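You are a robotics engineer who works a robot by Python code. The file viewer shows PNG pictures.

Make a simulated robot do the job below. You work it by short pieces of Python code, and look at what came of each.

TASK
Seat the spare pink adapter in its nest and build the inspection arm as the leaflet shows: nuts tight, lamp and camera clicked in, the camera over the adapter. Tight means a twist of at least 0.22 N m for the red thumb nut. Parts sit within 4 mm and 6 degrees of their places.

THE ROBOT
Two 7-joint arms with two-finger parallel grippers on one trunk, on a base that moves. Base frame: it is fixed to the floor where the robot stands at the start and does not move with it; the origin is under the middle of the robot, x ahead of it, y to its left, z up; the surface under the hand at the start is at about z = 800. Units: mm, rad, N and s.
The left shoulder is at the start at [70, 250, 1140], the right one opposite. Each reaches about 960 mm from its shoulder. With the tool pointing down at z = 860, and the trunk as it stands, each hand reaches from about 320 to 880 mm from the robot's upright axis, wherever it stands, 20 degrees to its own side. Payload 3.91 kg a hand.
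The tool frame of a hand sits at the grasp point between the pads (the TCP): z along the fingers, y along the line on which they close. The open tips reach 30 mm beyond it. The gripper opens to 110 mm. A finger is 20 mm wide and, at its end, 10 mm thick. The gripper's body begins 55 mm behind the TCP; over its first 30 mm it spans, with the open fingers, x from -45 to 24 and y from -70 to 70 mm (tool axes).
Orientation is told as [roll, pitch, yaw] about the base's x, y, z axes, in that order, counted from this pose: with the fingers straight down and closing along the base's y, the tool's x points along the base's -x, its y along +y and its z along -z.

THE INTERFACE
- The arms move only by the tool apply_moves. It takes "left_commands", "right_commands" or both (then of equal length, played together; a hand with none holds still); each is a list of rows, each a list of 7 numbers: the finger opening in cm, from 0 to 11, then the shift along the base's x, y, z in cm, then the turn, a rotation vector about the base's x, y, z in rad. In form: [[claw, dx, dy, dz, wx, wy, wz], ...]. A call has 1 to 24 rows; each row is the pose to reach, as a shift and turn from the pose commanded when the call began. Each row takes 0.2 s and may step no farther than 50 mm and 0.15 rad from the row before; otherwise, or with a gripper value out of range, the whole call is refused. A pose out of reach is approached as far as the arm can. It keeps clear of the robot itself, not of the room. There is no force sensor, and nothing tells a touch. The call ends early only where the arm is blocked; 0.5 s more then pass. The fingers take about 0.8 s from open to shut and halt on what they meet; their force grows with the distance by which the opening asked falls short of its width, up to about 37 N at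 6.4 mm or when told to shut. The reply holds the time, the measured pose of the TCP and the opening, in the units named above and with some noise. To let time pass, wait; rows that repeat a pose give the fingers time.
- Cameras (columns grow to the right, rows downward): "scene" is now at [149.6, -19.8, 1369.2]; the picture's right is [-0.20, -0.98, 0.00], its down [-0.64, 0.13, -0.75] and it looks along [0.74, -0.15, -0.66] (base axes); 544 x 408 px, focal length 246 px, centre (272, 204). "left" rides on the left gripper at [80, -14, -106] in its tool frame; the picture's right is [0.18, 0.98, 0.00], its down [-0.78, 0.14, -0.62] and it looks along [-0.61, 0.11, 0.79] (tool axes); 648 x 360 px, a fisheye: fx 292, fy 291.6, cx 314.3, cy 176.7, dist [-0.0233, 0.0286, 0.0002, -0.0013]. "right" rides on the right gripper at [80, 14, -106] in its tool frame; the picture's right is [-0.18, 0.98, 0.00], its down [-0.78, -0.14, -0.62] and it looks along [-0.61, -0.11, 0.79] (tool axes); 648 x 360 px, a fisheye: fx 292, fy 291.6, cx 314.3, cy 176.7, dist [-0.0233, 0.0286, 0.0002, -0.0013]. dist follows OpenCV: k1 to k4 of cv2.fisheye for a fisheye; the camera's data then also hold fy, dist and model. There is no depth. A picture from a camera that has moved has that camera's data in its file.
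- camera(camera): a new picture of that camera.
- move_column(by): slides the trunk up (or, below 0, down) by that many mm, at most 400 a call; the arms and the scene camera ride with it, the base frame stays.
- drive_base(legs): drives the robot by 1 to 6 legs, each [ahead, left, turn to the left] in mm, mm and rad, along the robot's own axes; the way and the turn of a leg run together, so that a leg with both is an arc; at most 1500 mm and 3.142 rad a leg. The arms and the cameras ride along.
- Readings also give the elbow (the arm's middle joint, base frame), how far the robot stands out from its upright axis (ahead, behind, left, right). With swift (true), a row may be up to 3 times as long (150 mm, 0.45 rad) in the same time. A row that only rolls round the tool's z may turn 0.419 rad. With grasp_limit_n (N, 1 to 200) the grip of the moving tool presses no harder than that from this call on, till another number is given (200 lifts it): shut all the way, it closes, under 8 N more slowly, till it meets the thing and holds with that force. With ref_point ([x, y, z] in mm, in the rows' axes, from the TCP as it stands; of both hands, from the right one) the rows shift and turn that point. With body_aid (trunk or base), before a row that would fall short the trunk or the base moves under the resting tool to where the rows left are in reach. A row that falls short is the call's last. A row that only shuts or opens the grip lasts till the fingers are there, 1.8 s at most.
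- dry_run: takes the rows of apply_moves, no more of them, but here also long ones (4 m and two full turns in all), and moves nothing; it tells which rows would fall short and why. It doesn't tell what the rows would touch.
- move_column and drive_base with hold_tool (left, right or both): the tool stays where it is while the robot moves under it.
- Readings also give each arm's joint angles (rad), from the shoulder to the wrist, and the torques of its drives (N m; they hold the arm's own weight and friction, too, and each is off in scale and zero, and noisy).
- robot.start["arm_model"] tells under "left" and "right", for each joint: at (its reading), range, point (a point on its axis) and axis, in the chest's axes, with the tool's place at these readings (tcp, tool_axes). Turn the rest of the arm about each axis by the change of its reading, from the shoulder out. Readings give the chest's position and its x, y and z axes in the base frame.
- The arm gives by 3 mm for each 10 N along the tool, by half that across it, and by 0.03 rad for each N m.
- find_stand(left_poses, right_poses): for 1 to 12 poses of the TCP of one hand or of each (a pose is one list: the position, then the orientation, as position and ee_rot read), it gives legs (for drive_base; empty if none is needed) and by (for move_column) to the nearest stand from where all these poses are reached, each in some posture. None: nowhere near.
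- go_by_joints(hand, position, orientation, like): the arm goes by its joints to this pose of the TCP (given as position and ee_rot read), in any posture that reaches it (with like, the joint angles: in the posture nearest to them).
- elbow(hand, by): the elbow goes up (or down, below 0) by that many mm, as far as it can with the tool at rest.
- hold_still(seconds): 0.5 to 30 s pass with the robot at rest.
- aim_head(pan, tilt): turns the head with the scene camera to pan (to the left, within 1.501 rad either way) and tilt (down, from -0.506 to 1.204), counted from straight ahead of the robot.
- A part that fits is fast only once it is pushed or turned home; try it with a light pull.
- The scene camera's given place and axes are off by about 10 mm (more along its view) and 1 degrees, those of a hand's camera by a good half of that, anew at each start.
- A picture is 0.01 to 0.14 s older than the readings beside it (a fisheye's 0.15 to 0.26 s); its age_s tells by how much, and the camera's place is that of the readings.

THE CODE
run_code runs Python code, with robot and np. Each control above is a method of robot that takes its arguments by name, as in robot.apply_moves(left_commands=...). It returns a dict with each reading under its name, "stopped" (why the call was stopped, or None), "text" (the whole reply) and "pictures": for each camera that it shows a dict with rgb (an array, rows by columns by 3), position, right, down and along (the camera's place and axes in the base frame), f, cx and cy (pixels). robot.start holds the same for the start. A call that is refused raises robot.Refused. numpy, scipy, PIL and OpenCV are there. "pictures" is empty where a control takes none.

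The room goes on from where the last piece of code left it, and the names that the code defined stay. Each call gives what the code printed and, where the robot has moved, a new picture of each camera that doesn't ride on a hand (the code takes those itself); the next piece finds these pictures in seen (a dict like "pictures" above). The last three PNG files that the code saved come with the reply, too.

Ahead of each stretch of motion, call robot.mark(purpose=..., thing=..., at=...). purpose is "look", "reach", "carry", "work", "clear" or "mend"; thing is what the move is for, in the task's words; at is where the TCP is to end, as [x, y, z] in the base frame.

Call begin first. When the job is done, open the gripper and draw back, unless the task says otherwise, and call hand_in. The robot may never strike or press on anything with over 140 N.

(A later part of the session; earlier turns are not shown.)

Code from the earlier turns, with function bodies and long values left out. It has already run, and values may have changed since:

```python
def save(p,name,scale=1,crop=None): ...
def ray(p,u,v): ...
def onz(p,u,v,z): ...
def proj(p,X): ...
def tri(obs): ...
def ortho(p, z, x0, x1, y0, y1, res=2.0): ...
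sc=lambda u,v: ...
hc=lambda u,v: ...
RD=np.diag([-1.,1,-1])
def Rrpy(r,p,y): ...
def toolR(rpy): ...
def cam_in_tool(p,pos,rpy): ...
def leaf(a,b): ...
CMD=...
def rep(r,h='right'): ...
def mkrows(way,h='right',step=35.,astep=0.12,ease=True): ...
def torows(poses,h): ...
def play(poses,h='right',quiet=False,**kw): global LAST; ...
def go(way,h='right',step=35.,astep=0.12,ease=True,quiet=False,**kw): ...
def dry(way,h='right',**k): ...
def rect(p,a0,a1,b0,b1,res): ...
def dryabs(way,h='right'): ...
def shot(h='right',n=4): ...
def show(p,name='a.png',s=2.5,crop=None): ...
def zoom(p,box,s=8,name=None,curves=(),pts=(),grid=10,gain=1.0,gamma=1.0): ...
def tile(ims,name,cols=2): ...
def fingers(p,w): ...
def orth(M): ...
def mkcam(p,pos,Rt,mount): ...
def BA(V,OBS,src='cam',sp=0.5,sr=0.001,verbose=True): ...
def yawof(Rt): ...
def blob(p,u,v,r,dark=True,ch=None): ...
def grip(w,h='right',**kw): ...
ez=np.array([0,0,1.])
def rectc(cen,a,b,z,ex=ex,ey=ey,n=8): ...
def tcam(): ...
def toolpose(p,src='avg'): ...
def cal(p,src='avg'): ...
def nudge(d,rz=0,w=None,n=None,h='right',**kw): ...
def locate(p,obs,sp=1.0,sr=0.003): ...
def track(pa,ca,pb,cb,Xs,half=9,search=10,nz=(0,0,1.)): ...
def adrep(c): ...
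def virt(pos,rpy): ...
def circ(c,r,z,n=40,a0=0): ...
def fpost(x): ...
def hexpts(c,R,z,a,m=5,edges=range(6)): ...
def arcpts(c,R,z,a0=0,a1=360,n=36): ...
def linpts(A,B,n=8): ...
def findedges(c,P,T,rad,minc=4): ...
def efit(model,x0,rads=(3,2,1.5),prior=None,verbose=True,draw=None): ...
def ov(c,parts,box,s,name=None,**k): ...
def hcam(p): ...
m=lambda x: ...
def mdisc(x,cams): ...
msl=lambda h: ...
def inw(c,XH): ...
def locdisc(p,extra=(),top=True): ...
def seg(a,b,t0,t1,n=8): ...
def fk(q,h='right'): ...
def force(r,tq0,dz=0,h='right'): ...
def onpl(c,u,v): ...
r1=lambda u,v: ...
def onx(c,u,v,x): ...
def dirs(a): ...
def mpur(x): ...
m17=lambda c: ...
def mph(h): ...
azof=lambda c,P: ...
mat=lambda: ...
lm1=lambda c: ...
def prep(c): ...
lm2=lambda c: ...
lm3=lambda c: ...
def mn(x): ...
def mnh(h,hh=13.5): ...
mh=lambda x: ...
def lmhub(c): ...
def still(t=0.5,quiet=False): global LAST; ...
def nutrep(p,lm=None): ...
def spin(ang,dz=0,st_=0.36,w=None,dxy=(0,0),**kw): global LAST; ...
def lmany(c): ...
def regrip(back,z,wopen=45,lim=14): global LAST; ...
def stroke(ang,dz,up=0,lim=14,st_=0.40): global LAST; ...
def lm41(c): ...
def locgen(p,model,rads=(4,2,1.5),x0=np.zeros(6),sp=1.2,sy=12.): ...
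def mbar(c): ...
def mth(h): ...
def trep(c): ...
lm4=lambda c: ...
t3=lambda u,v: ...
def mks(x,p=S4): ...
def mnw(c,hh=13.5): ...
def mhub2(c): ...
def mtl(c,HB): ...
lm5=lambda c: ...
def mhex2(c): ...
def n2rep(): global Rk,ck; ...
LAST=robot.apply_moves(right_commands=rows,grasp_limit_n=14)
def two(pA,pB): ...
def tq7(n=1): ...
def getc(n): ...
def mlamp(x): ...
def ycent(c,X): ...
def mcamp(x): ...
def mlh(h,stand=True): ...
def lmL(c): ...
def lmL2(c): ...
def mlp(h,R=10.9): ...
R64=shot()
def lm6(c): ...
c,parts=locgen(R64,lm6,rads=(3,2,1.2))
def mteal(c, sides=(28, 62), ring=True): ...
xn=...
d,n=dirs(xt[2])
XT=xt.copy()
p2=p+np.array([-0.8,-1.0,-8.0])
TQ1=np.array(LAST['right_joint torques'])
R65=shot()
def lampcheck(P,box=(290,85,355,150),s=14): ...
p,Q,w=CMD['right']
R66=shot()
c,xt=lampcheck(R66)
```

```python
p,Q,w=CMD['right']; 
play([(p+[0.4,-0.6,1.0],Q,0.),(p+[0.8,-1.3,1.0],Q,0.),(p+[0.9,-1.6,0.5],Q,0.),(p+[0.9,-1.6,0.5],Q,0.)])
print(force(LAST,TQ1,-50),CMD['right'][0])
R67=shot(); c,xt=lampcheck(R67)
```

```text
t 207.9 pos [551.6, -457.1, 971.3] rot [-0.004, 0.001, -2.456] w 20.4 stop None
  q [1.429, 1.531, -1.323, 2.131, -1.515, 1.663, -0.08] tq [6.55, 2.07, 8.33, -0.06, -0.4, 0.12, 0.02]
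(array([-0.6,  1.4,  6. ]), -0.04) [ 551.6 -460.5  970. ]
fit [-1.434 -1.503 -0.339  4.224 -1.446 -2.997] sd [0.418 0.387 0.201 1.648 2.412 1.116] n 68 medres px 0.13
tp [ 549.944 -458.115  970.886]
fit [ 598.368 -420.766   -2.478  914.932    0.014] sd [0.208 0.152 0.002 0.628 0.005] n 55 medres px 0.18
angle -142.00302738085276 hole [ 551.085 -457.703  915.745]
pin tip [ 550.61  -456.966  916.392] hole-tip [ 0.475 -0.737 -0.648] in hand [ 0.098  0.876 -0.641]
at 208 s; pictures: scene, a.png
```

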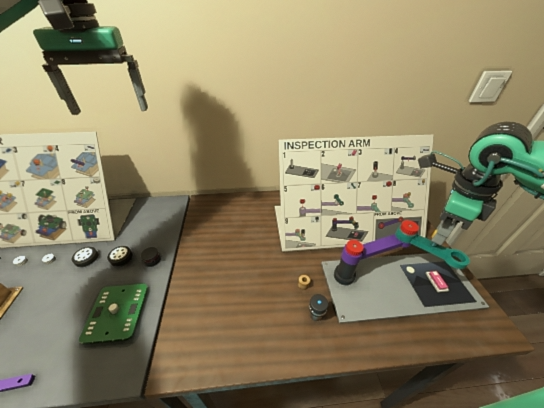

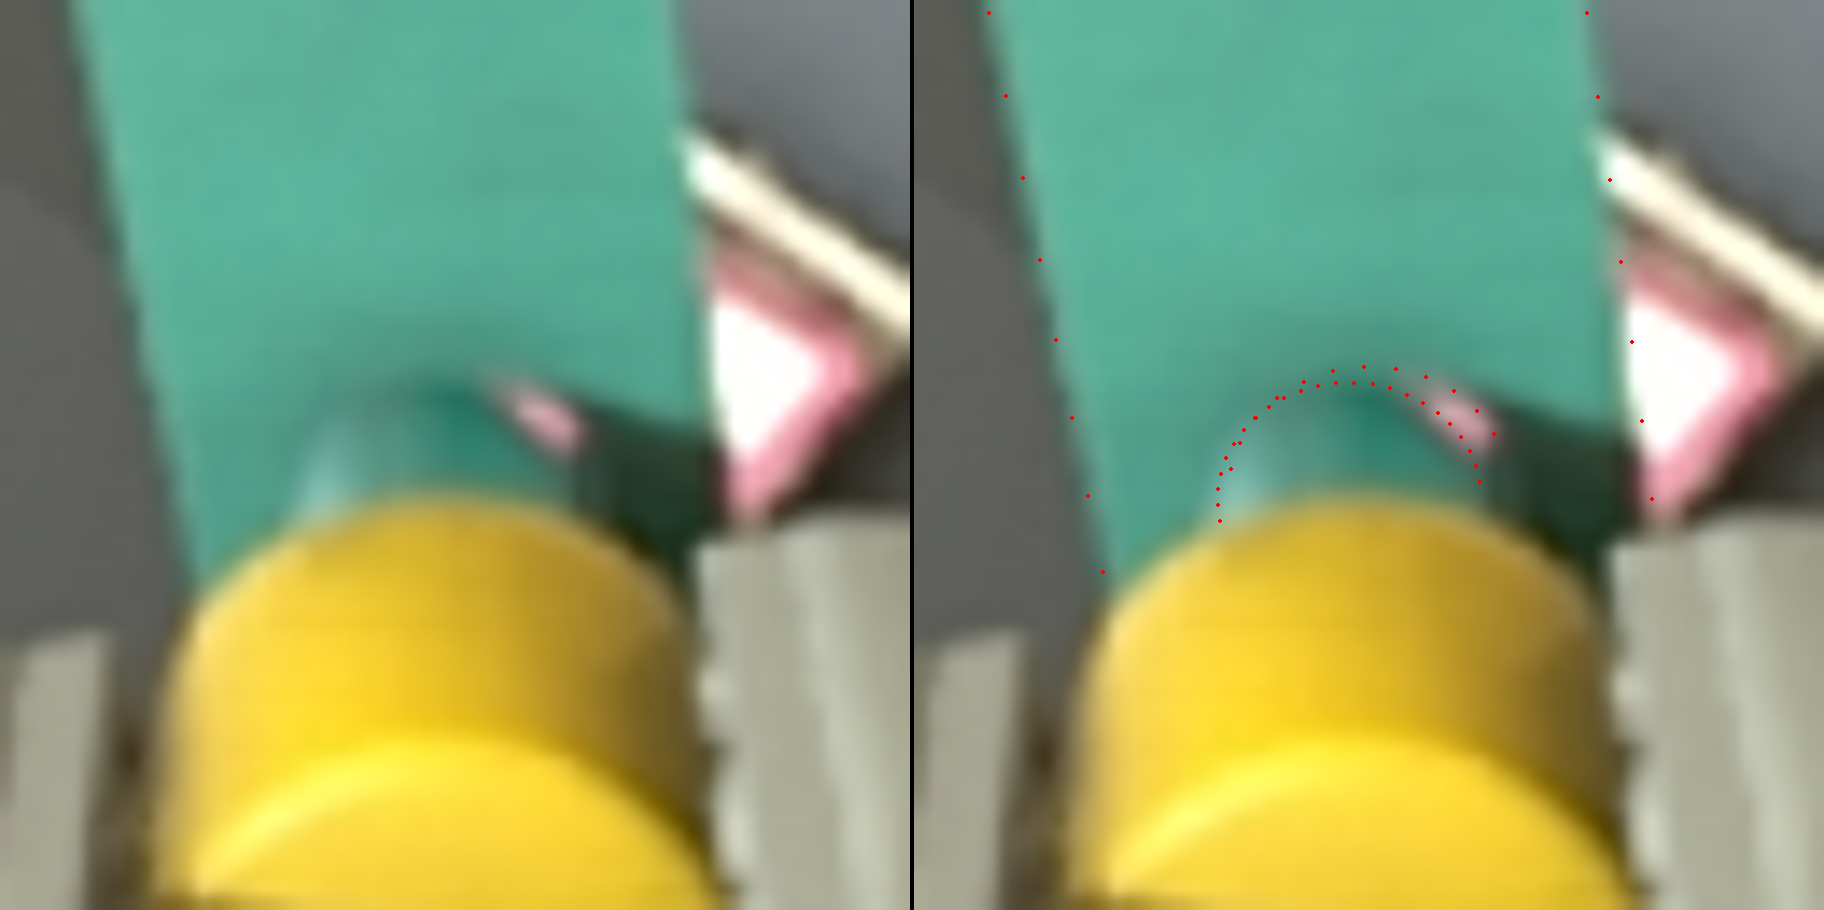

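```python
p,Q,w=CMD['right']; 
play([(p+[0.5,-0.35,0.5],Q,0.),(p+[0.95,-0.7,0.5],Q,0.),(p+[0.95,-0.7,0.0],Q,0.),(p+[0.95,-0.7,0.0],Q,0.)])
print(force(LAST,TQ1,-50),CMD['right'][0])
R68=shot(); c,xt=lampcheck(R68)
```

```text
t 208.8 pos [551.4, -458.3, 968.0] rot [-0.008, -0.005, -2.46] w 20.4 stop None
  q [1.428, 1.531, -1.325, 2.126, -1.517, 1.665, -0.084] tq [8.07, 2.05, 11.04, -0.36, -0.55, -0.19, -0.02]
(array([-2. ,  1.3,  0.4]), -0.08) [ 552.55 -461.2   970.  ]
fit [-0.923 -1.668  0.221  4.54  -2.562 -1.179] sd [0.62  0.407 0.234 1.733 3.693 1.258] n 68 medres px 0.17
tp [ 549.908 -460.088  968.737]
fit [ 597.604 -421.483   -2.479  915.201    0.003] sd [0.185 0.137 0.002 0.467 0.003] n 56 medres px 0.1
angle -142.02266977613132 hole [ 550.308 -458.404  915.357]
pin tip [ 550.294 -459.009  914.239] hole-tip [0.015 0.605 1.117] in hand [-0.392 -0.472  1.113]
at 209 s; pictures: scene, a.png
```

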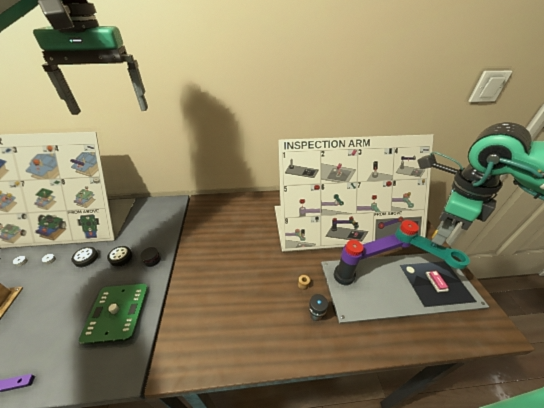

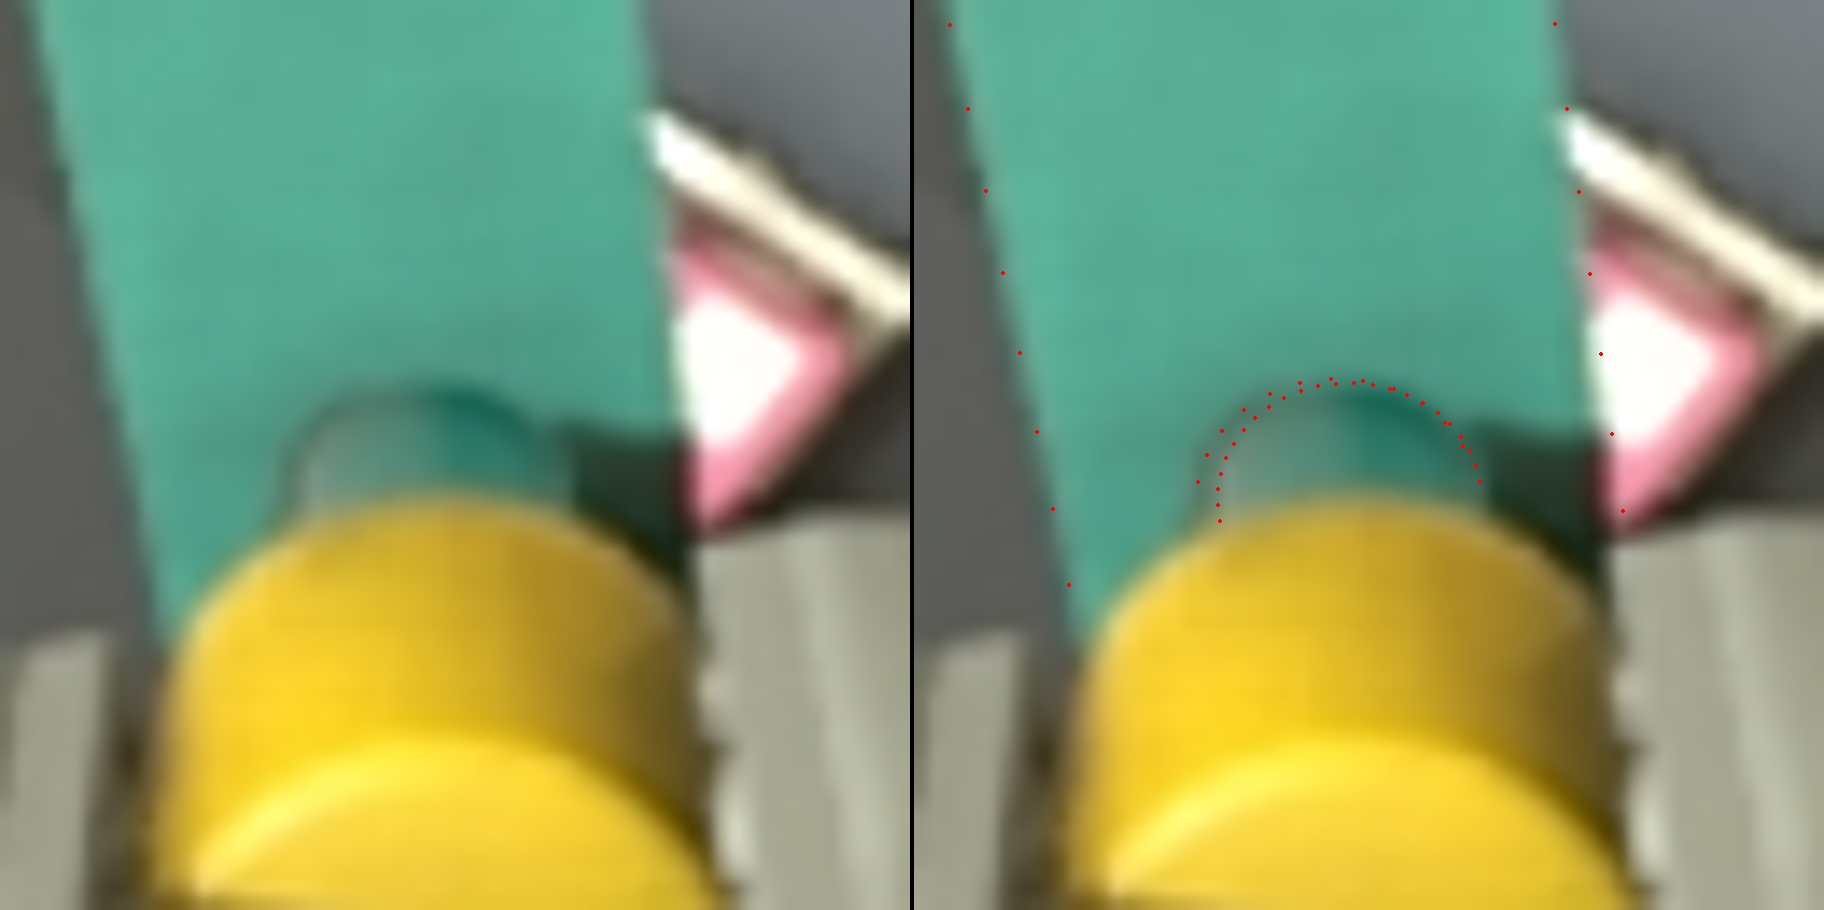

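```python
robot.mark(purpose="work",thing="yellow lamp",at=[551.5,-458.5,949])
p,Q,w=CMD['right']; 
play([(p+[-0.3,0.3,-3],Q,0.),(p+[-0.6,0.6,-7],Q,0.),(p+[-0.7,0.7,-11],Q,0.),(p+[-0.7,0.7,-15],Q,0.),(p+[-0.7,0.7,-18],Q,0.),(p+[-0.7,0.7,-18],Q,0.)])
print(force(LAST,TQ1,-50),CMD['right'][0])
def lampseat(P,box=(280,90,365,185),s=9):
    c,parts=locgen(P,lambda c:[e for i,e in enumerate(lm6(c))],rads=(3,2,1.2)); print('tp',c['tp'])
    h=hcam(P); xa=efit(mlp(h),[-1,0,-14.5,18.2],rads=(3,1.5,1.2),prior=lambda x:[(x[0]+1.0)/0.1,(x[3]-18.2)/0.1])
    print('lamp top in world',inw(c,xa[:3]))
    tile([zoom(c,box,s,grid=0,gamma=0.8),ov(c,parts,(200,0,480,260),3,grid=0,gamma=0.8)],'a.png'); return c
R69=shot(); c=lampseat(R69)
```

```text
t 210.1 pos [551.2, -458.8, 951.3] rot [-0.009, -0.007, -2.46] w 20.4 stop None
  q [1.396, 1.532, -1.344, 2.126, -1.543, 1.625, -0.089] tq [7.51, 2.8, 10.93, -1.03, -1.37, -0.48, 0.07]
(array([-4.8,  3.4,  3. ]), 0.01) [ 551.85 -460.5   952.  ]
fit [-1.682 -1.224  0.969  5.464 -3.296 -1.191] sd [0.68  0.313 0.242 1.462 4.523 1.181] n 68 medres px 0.17
tp [ 549.964 -460.069  952.586]
fit [ -0.897  -0.018 -15.159  18.199] sd [0.153 0.081 0.252 0.089] n 39 medres px 0.19
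lamp top in world [ 550.531 -459.375  937.426]
at 210 s; pictures: scene, a.png
```

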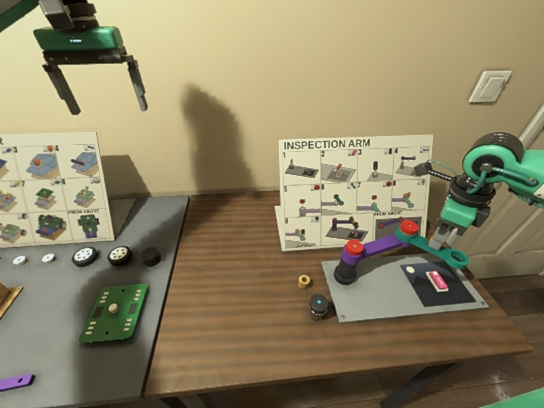

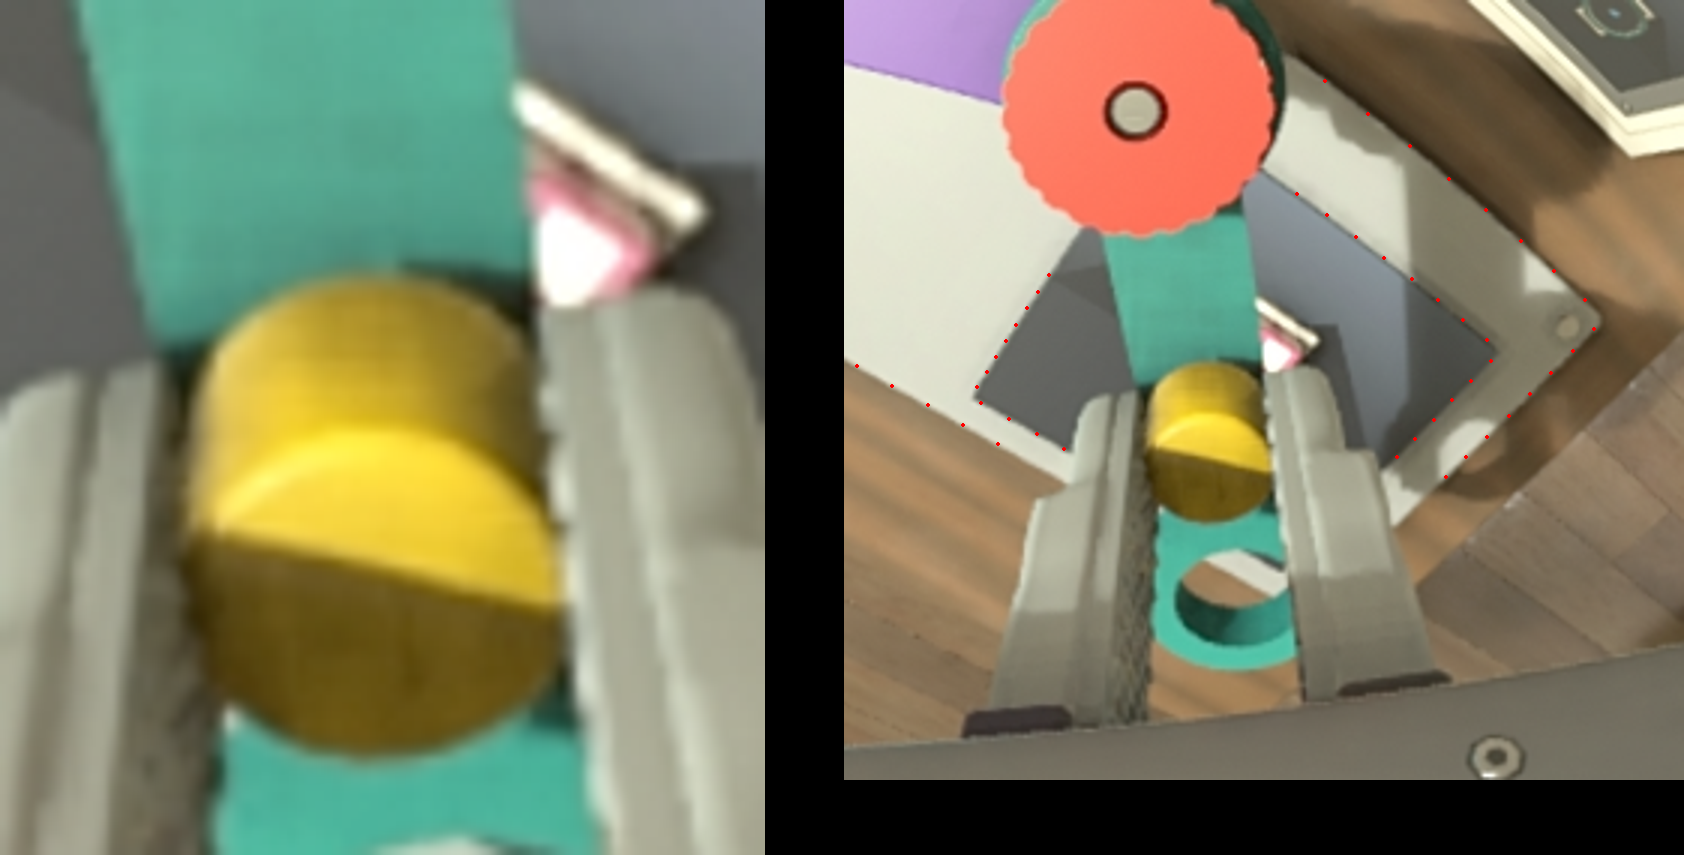

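```python
p,Q,w=CMD['right']; 
play([(p+[-0.6,0.5,-1.5],Q,0.),(p+[-1.0,0.8,-3.5],Q,0.),(p+[-1.0,0.8,-5.5],Q,0.),(p+[-1.0,0.8,-5.5],Q,0.)],grasp_limit_n=36)
print(force(LAST,TQ1,-50),CMD['right'][0])
R70=shot(); c=lampseat(R70)
```

```text
t 211.0 pos [550.3, -457.8, 949.0] rot [-0.003, -0.003, -2.46] w 20.3 stop None
  q [1.391, 1.534, -1.346, 2.133, -1.552, 1.614, -0.084] tq [6.78, 2.15, 9.57, 0.0, -0.53, -0.51, -0.03]
(array([-3. ,  0.5,  5. ]), -0.09) [ 550.85 -459.7   946.5 ]
fit [-0.848 -2.367  0.425  4.223 -2.548 -1.03 ] sd [0.501 0.315 0.209 1.449 3.405 1.124] n 68 medres px 0.1
tp [ 549.203 -459.545  949.086]
fit [ -0.918   0.112 -14.991  18.181] sd [0.133 0.084 0.228 0.091] n 38 medres px 0.19
lamp top in world [ 549.966 -459.     934.096]
at 211 s; pictures: scene, a.png
```

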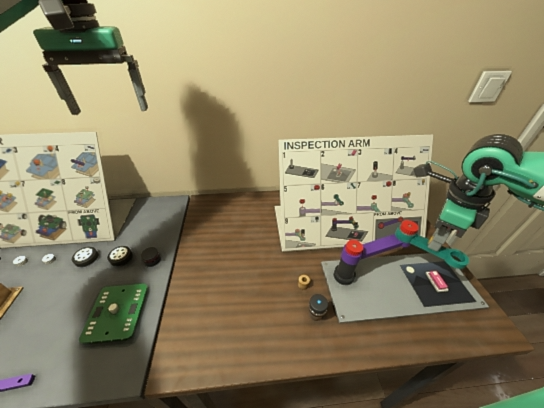

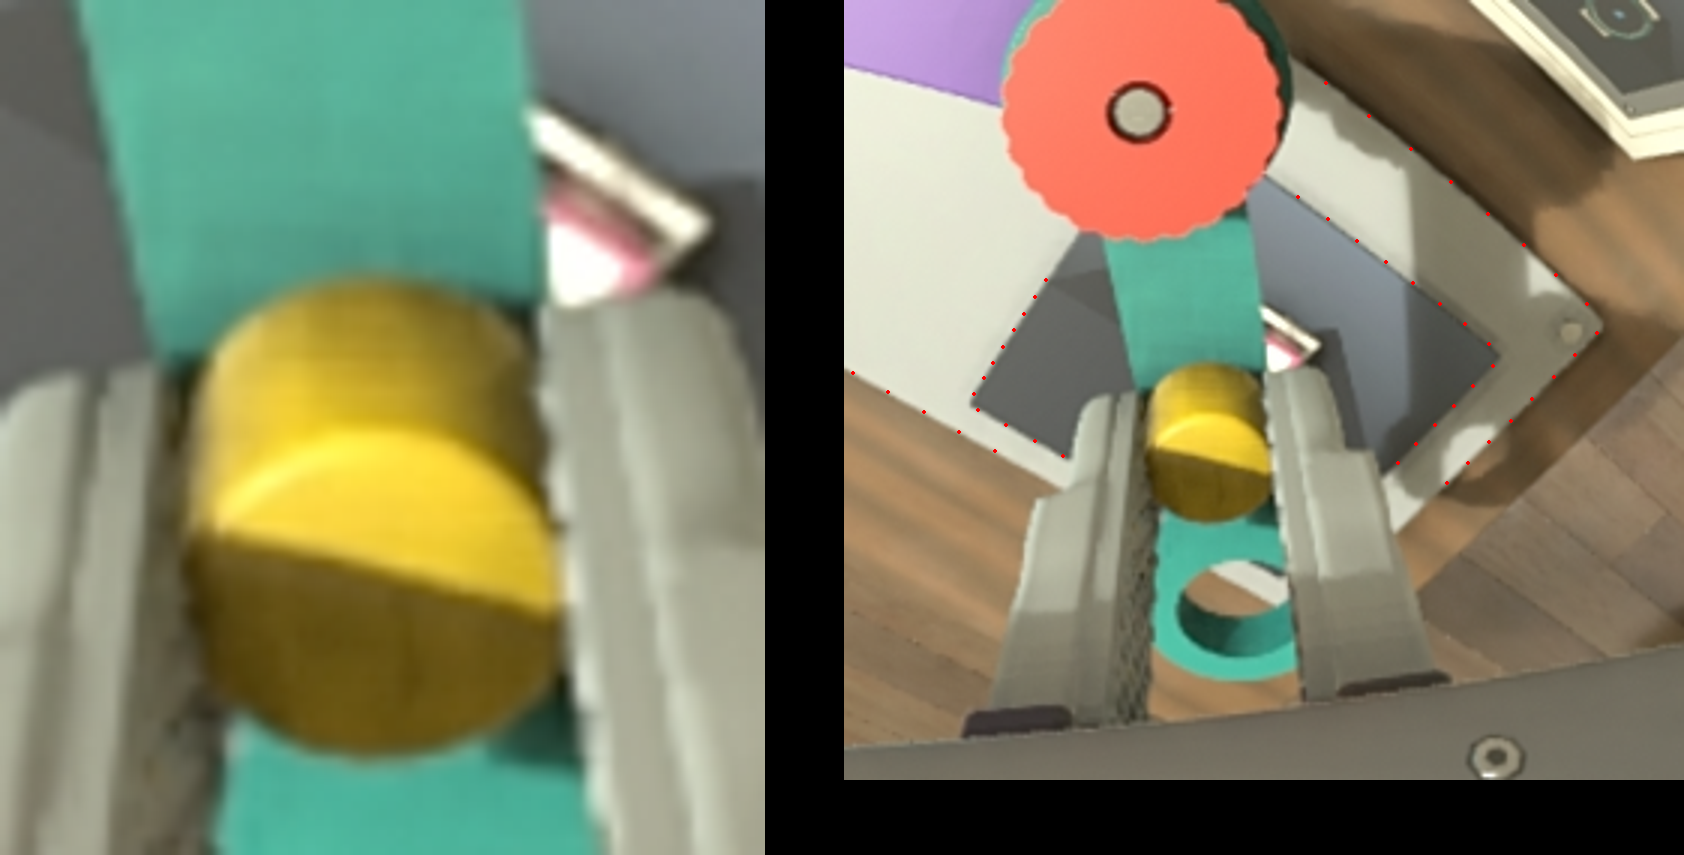

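```python
p,Q,w=CMD['right']; 
play([(p+[-0.2,0,-1.5],Q,0.),(p+[-0.3,0,-3],Q,0.),(p+[-0.3,0,-4.5],Q,0.),(p+[-0.3,0,-4.5],Q,0.)])
print(force(LAST,TQ1,-50),CMD['right'][0])
R71=shot(); c=lampseat(R71)
def barh(P):
    h=hcam(P)
    xn=efit(lambda x:[(h,arcpts(x[:2],17.95,x[2],-100,100,28)),(h,arcpts(x[:2],4.17,x[2],n=16))],[-61,0,-9.5],rads=(4,2,1.2),verbose=False)
    def m(x):
        o=np.array([x[0],x[1],0]); d,n=dirs(x[2])
        return [(h,linpts(o-34*d+s*12.1*n+x[3]*ez,o-13*d+s*12.1*n+x[3]*ez,10)) for s in(1,-1)]+[(h,arcpts(o+50*d,22.05,x[3],-70,10,10)),(h,arcpts(o+50*d,14.2,x[3],-170,20,16))]
    xb=efit(m,[-0.9,0.1,-0.015,-33.3],rads=(4,2,1.2),prior=lambda x:[(x[0]+0.9)/0.05],verbose=False)
    xa=efit(mlp(h),[-1,0,-14.5,18.2],rads=(3,1.5,1.2),prior=lambda x:[(x[0]+0.9)/0.05,(x[3]-18.2)/0.1],verbose=False)
    print('nut',xn.round(2),'bar',xb.round(2),'lamp',xa.round(2),'gap',round(xa[2]-18.2-xb[3],2))
for P in (R69,R70,R71): barh(P)
```

```text
t 211.9 pos [550.2, -457.8, 948.9] rot [0.0, -0.002, -2.46] w 20.3 stop None
  q [1.388, 1.534, -1.346, 2.131, -1.555, 1.611, -0.086] tq [3.53, 0.91, 4.76, 0.24, -0.03, -0.55, -0.03]
(array([-2.1, -1.3, 16.4]), -0.09) [ 550.55 -459.7   942.  ]
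fit [-0.726 -2.374  0.336  5.076 -1.929 -1.242] sd [0.393 0.312 0.185 1.423 2.614 1.036] n 68 medres px 0.09
tp [ 549.227 -459.578  948.888]
fit [ -0.929   0.127 -14.981  18.189] sd [0.123 0.087 0.212 0.09 ] n 39 medres px 0.21
lamp top in world [ 550.034 -459.044  933.909]
nut [-60.65   0.21 -13.04] bar [ -0.9   -0.73  -0.02 -37.89] lamp [ -0.88  -0.02 -15.17  18.21] gap 4.52
nut [-60.9    0.95  -9.65] bar [ -0.9   -0.17  -0.02 -34.3 ] lamp [ -0.89   0.1  -15.04  18.19] gap 1.05
nut [-60.88   0.94  -9.92] bar [ -0.9   -0.12  -0.02 -34.16] lamp [ -0.89   0.12 -15.05  18.19] gap 0.91
at 212 s; pictures: scene, a.png
```

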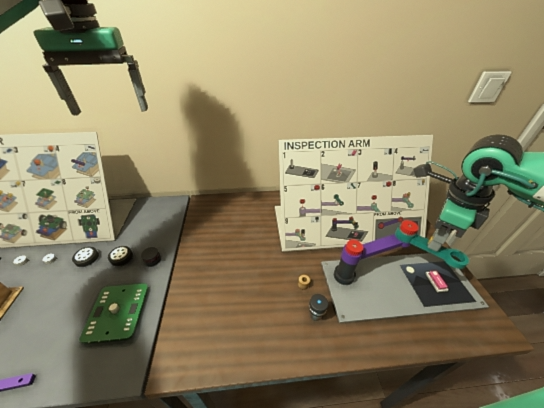

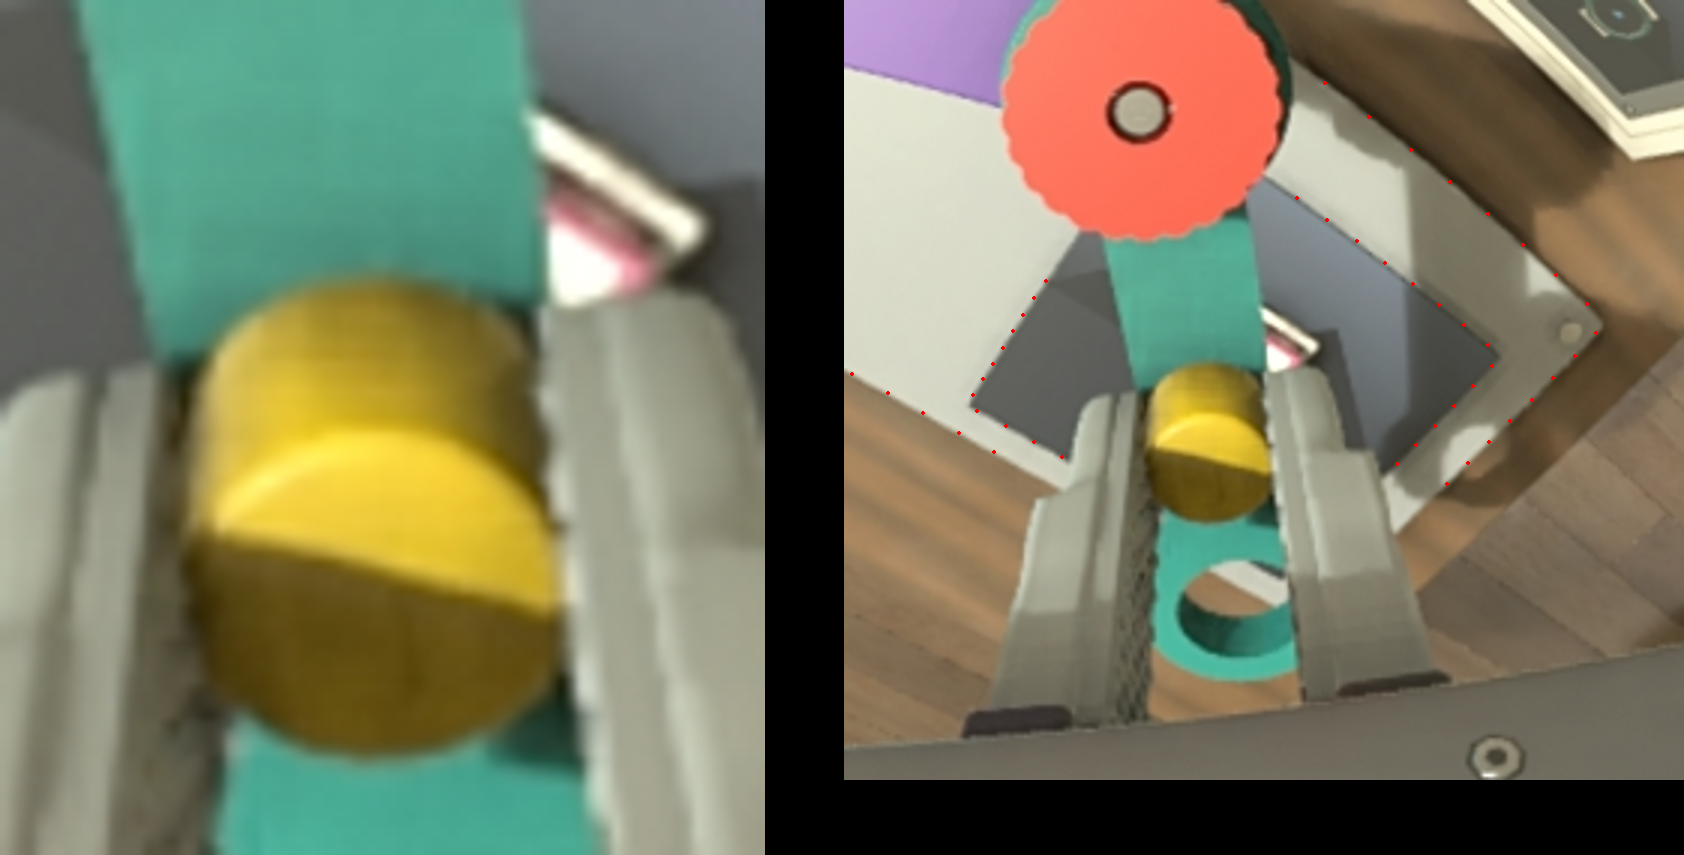

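```python
p,Q,w=CMD['right']; 
play([(p+[0,0,3],Q,0.),(p+[0,0,6],Q,0.),(p+[0,0,8],Q,0.),(p+[0,0,9.3],Q,0.),(p+[0,0,9.3],Q,0.)])
print(force(LAST,TQ1,-50),CMD['right'][0])
R72=shot(); c=lampseat(R72); barh(R72)
```

```text
t 213.0 pos [550.4, -457.9, 949.0] rot [-0.002, -0.003, -2.46] w 20.3 stop None
  q [1.388, 1.536, -1.34, 2.135, -1.552, 1.616, -0.084] tq [8.21, 2.36, 11.3, -0.36, -0.49, -0.36, 0.04]
(array([-2.4,  0.7,  0. ]), -0.02) [ 550.55 -459.7   951.3 ]
fit [-0.807 -2.252  0.381  4.238 -2.102 -0.412] sd [0.419 0.315 0.194 1.445 2.83  1.059] n 68 medres px 0.17
tp [ 549.341 -459.49   949.082]
fit [ -0.901   0.093 -15.001  18.172] sd [0.151 0.084 0.25  0.093] n 39 medres px 0.19
lamp top in world [ 550.081 -458.949  934.082]
nut [-60.95   0.96  -9.65] bar [ -0.91  -0.14  -0.02 -34.26] lamp [ -0.88   0.08 -15.03  18.17] gap 1.03
at 213 s; pictures: scene, a.png
```

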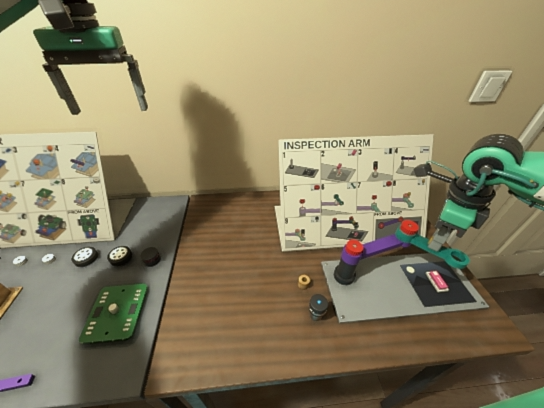

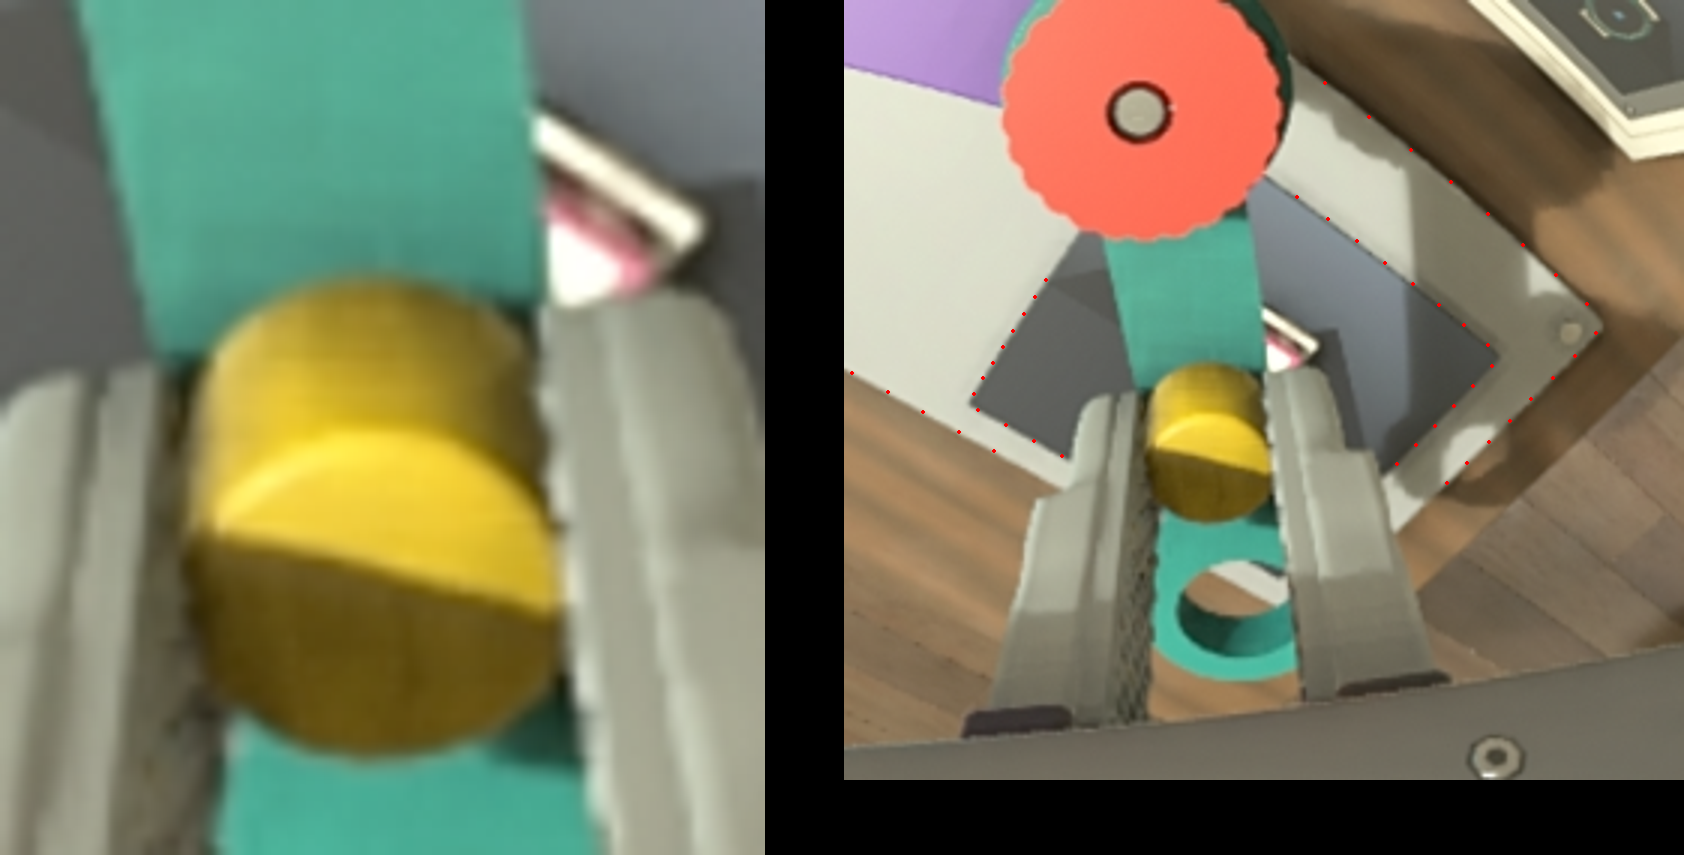

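```python
p,Q,w=CMD['right']; 
play([(p+[0,0,1.5],Q,0.),(p+[0,0,3],Q,0.),(p+[0,0,3],Q,0.)])
print(force(LAST,TQ1,-50),CMD['right'][0])
R73=shot(); c=lampseat(R73); barh(R73)
```

```text
t 213.9 pos [551.1, -459.3, 953.5] rot [-0.005, -0.002, -2.458] w 20.3 stop None
  q [1.393, 1.534, -1.332, 2.133, -1.543, 1.627, -0.084] tq [7.76, 1.97, 10.83, 0.83, -0.02, -0.01, 0.06]
(array([-0.1, -0.2, -0. ]), 0.0) [ 550.55 -459.7   954.3 ]
fit [-0.733 -0.569 -0.641  5.252 -2.789 -2.092] sd [0.568 0.321 0.227 1.453 3.716 1.146] n 68 medres px 0.17
tp [ 549.868 -459.95   953.265]
fit [ -0.923   0.011 -15.085  18.204] sd [0.125 0.079 0.214 0.087] n 39 medres px 0.17
lamp top in world [ 550.572 -459.271  938.183]
nut [-60.61   0.57 -13.88] bar [ -0.9   -0.37  -0.02 -38.07] lamp [ -0.89  -0.01 -15.15  18.21] gap 4.72
at 214 s; pictures: scene, a.png
```

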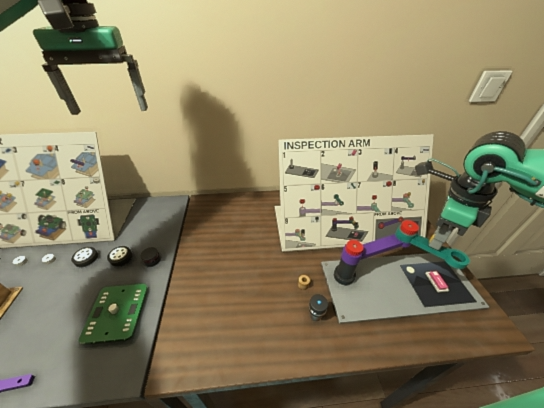

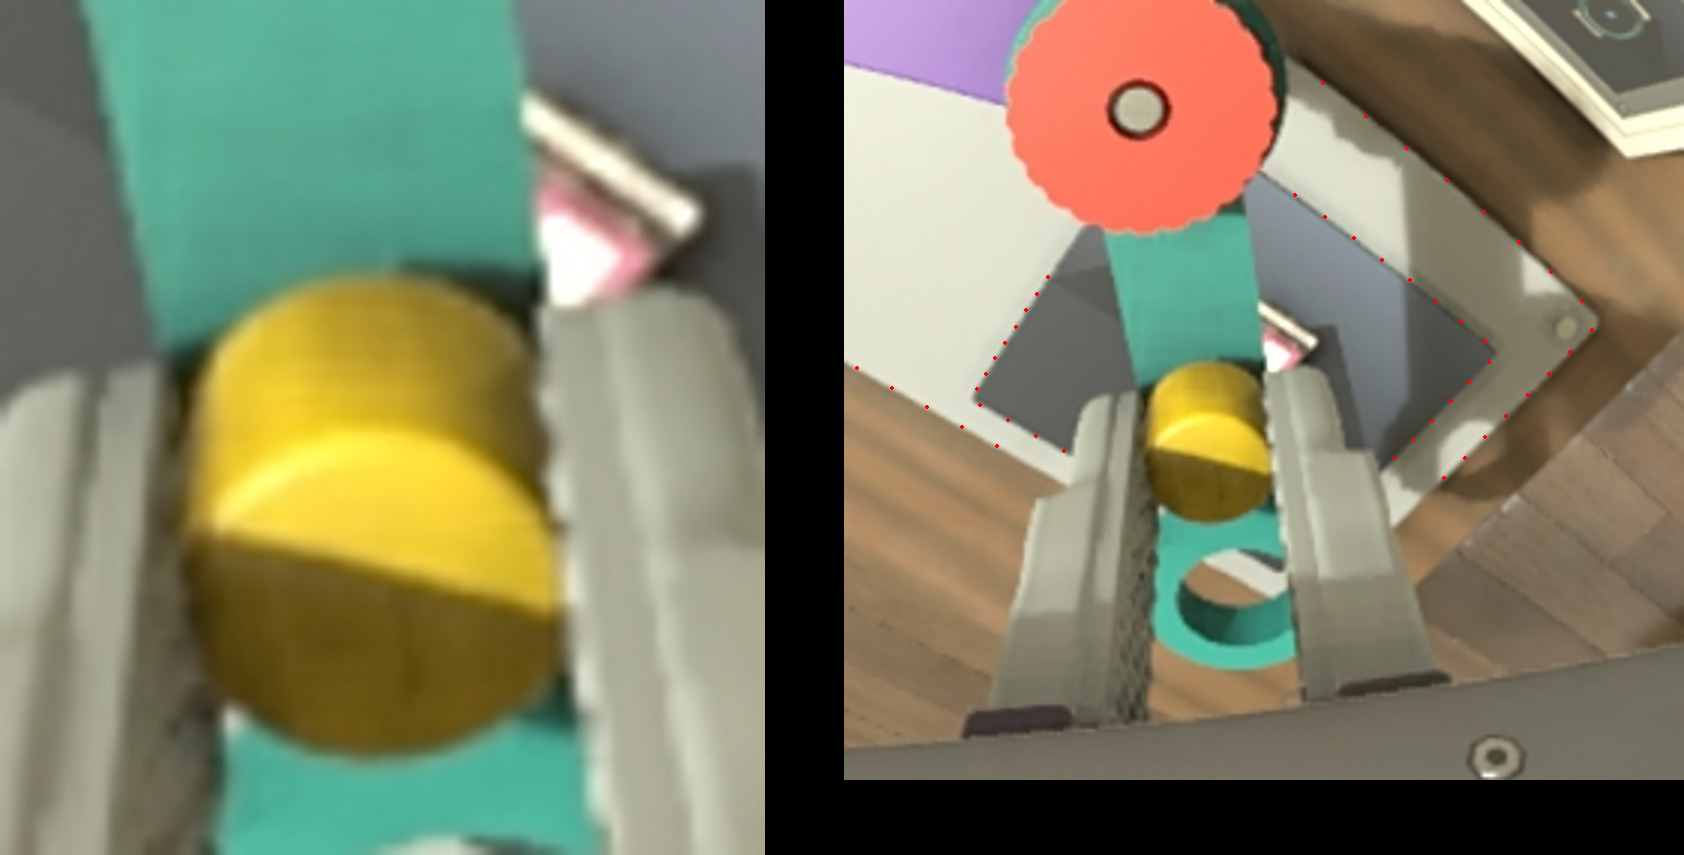

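```python
robot.mark(purpose="mend",thing="yellow lamp",at=[550.5,-459.3,974])
p,Q,w=CMD['right']; 
play([(p+[0,0.1,4],Q,0.),(p+[0,0.2,10],Q,0.),(p+[0,0.3,16],Q,0.),(p+[0,0.3,20],Q,0.),(p+[0,0.3,20],Q,0.)])
print(force(LAST,TQ1,-50),CMD['right'][0])
R74=shot(); c,xt=lampcheck(R74)
```

```text
t 215.0 pos [552.4, -458.8, 973.4] rot [-0.003, -0.001, -2.458] w 20.3 stop None
  q [1.417, 1.529, -1.299, 2.128, -1.511, 1.674, -0.082] tq [7.68, 1.98, 10.02, 0.02, 0.05, 0.18, 0.01]
(array([0.6, 0.1, 1. ]), -0.05) [ 550.55 -459.4   974.3 ]
fit [-1.784 -1.06  -1.266  4.797 -2.203 -1.861] sd [0.577 0.39  0.234 1.657 3.361 1.154] n 68 medres px 0.16
tp [ 550.154 -459.11   972.354]
fit [ 596.515 -422.45    -2.479  915.225   -0.014] sd [0.189 0.141 0.002 0.547 0.004] n 56 medres px 0.13
angle -142.03799495938898 hole [ 549.209 -459.358  914.366]
pin tip [ 550.876 -458.052  917.859] hole-tip [-1.667 -1.306 -3.493] in hand [ 2.132 -0.019 -3.484]
at 215 s; pictures: scene, a.png
```

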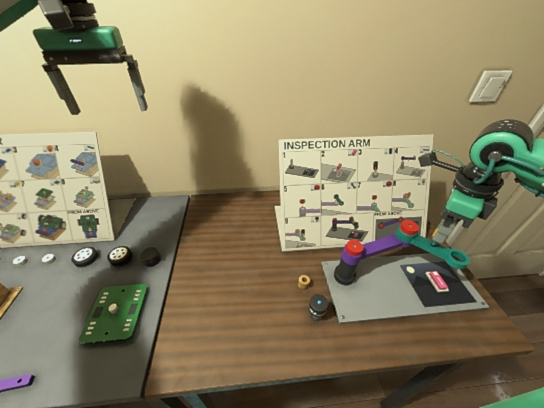

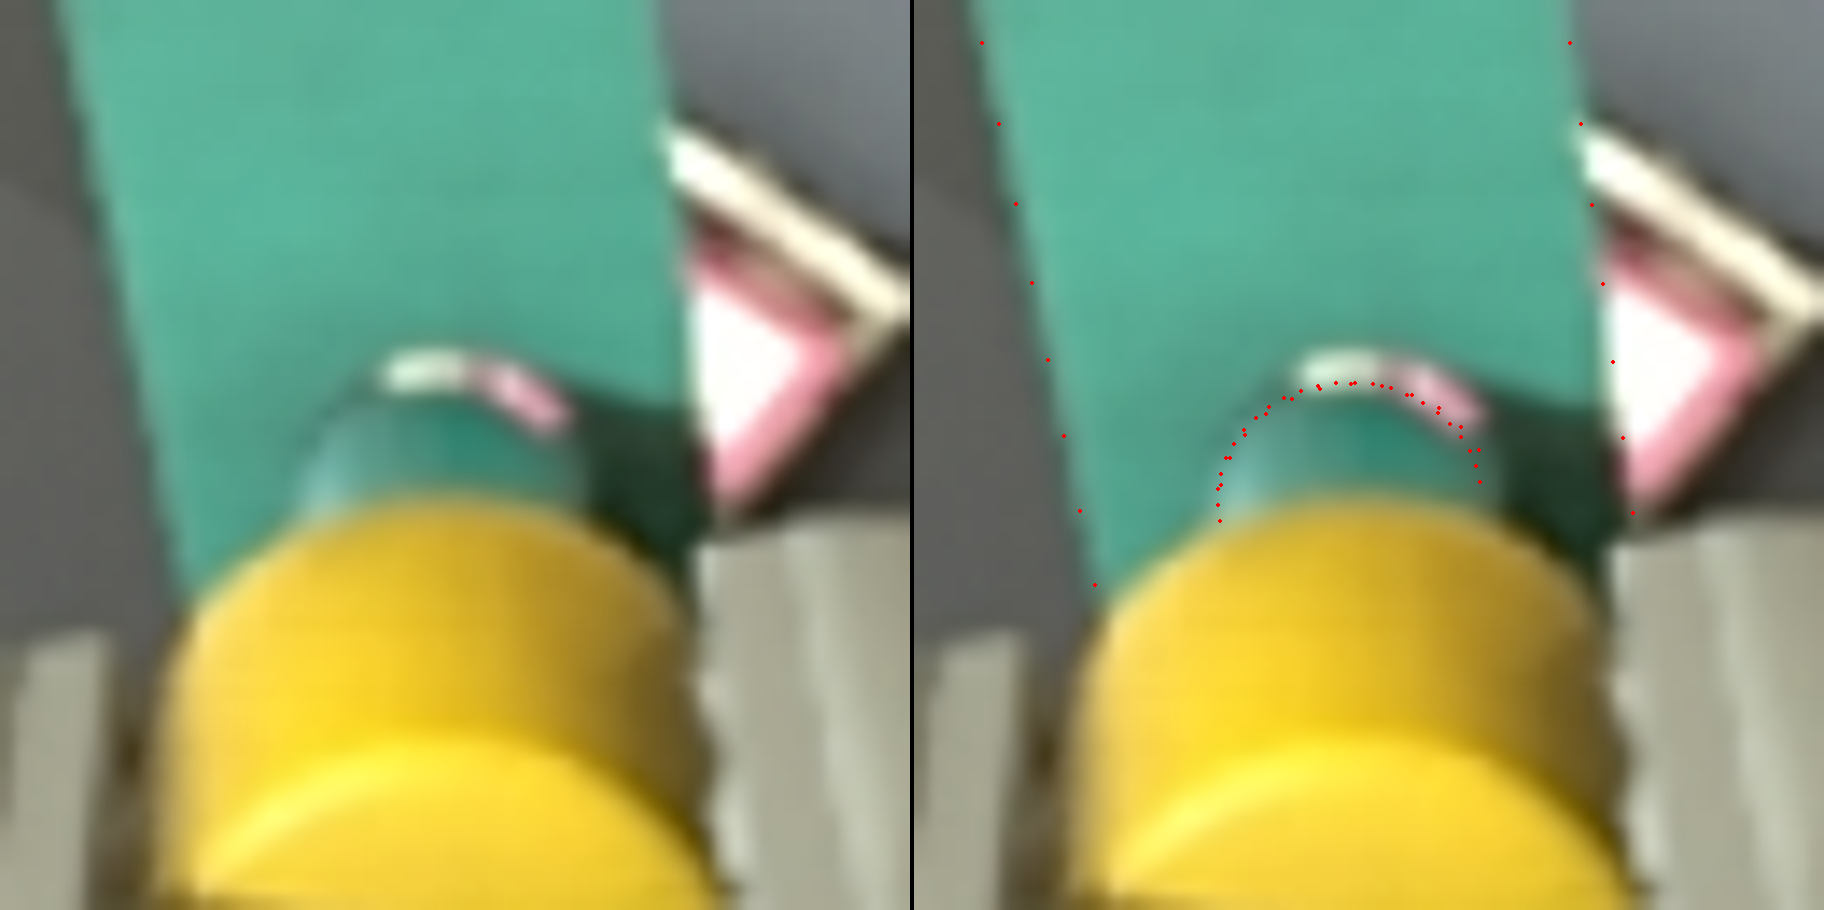

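```python
p,Q,w=CMD['right']; 
play([(p+[0.1,-0.3,-2],Q,0.),(p+[0.2,-0.5,-4],Q,0.),(p+[0.2,-0.5,-6],Q,0.),(p+[0.2,-0.5,-6],Q,0.)])
F,_=force(LAST,TQ1,-50); print(F,CMD['right'][0])
R75=shot(); c,xt=lampcheck(R75)
```

```text
t 216.0 pos [551.4, -459.3, 967.7] rot [-0.007, -0.002, -2.461] w 20.3 stop None
  q [1.405, 1.532, -1.307, 2.128, -1.52, 1.658, -0.086] tq [7.81, 2.33, 10.6, 0.0, -0.21, 0.01, -0.06]
[-0.5  0.6  0.5] [ 550.75 -459.9   968.3 ]
fit [-1.248 -0.688  0.382  3.912 -1.357  0.487] sd [0.393 0.37  0.202 1.565 2.294 1.106] n 67 medres px 0.13
tp [ 550.1   -460.097  968.075]
fit [ 597.789 -421.551   -2.477  914.903    0.005] sd [0.188 0.131 0.002 0.557 0.004] n 54 medres px 0.09
angle -141.92405531725763 hole [ 550.557 -458.553  915.202]
pin tip [ 550.601 -458.967  913.58 ] hole-tip [-0.044  0.414  1.622] in hand [-0.229 -0.363  1.618]
at 216 s; pictures: scene, a.png
```

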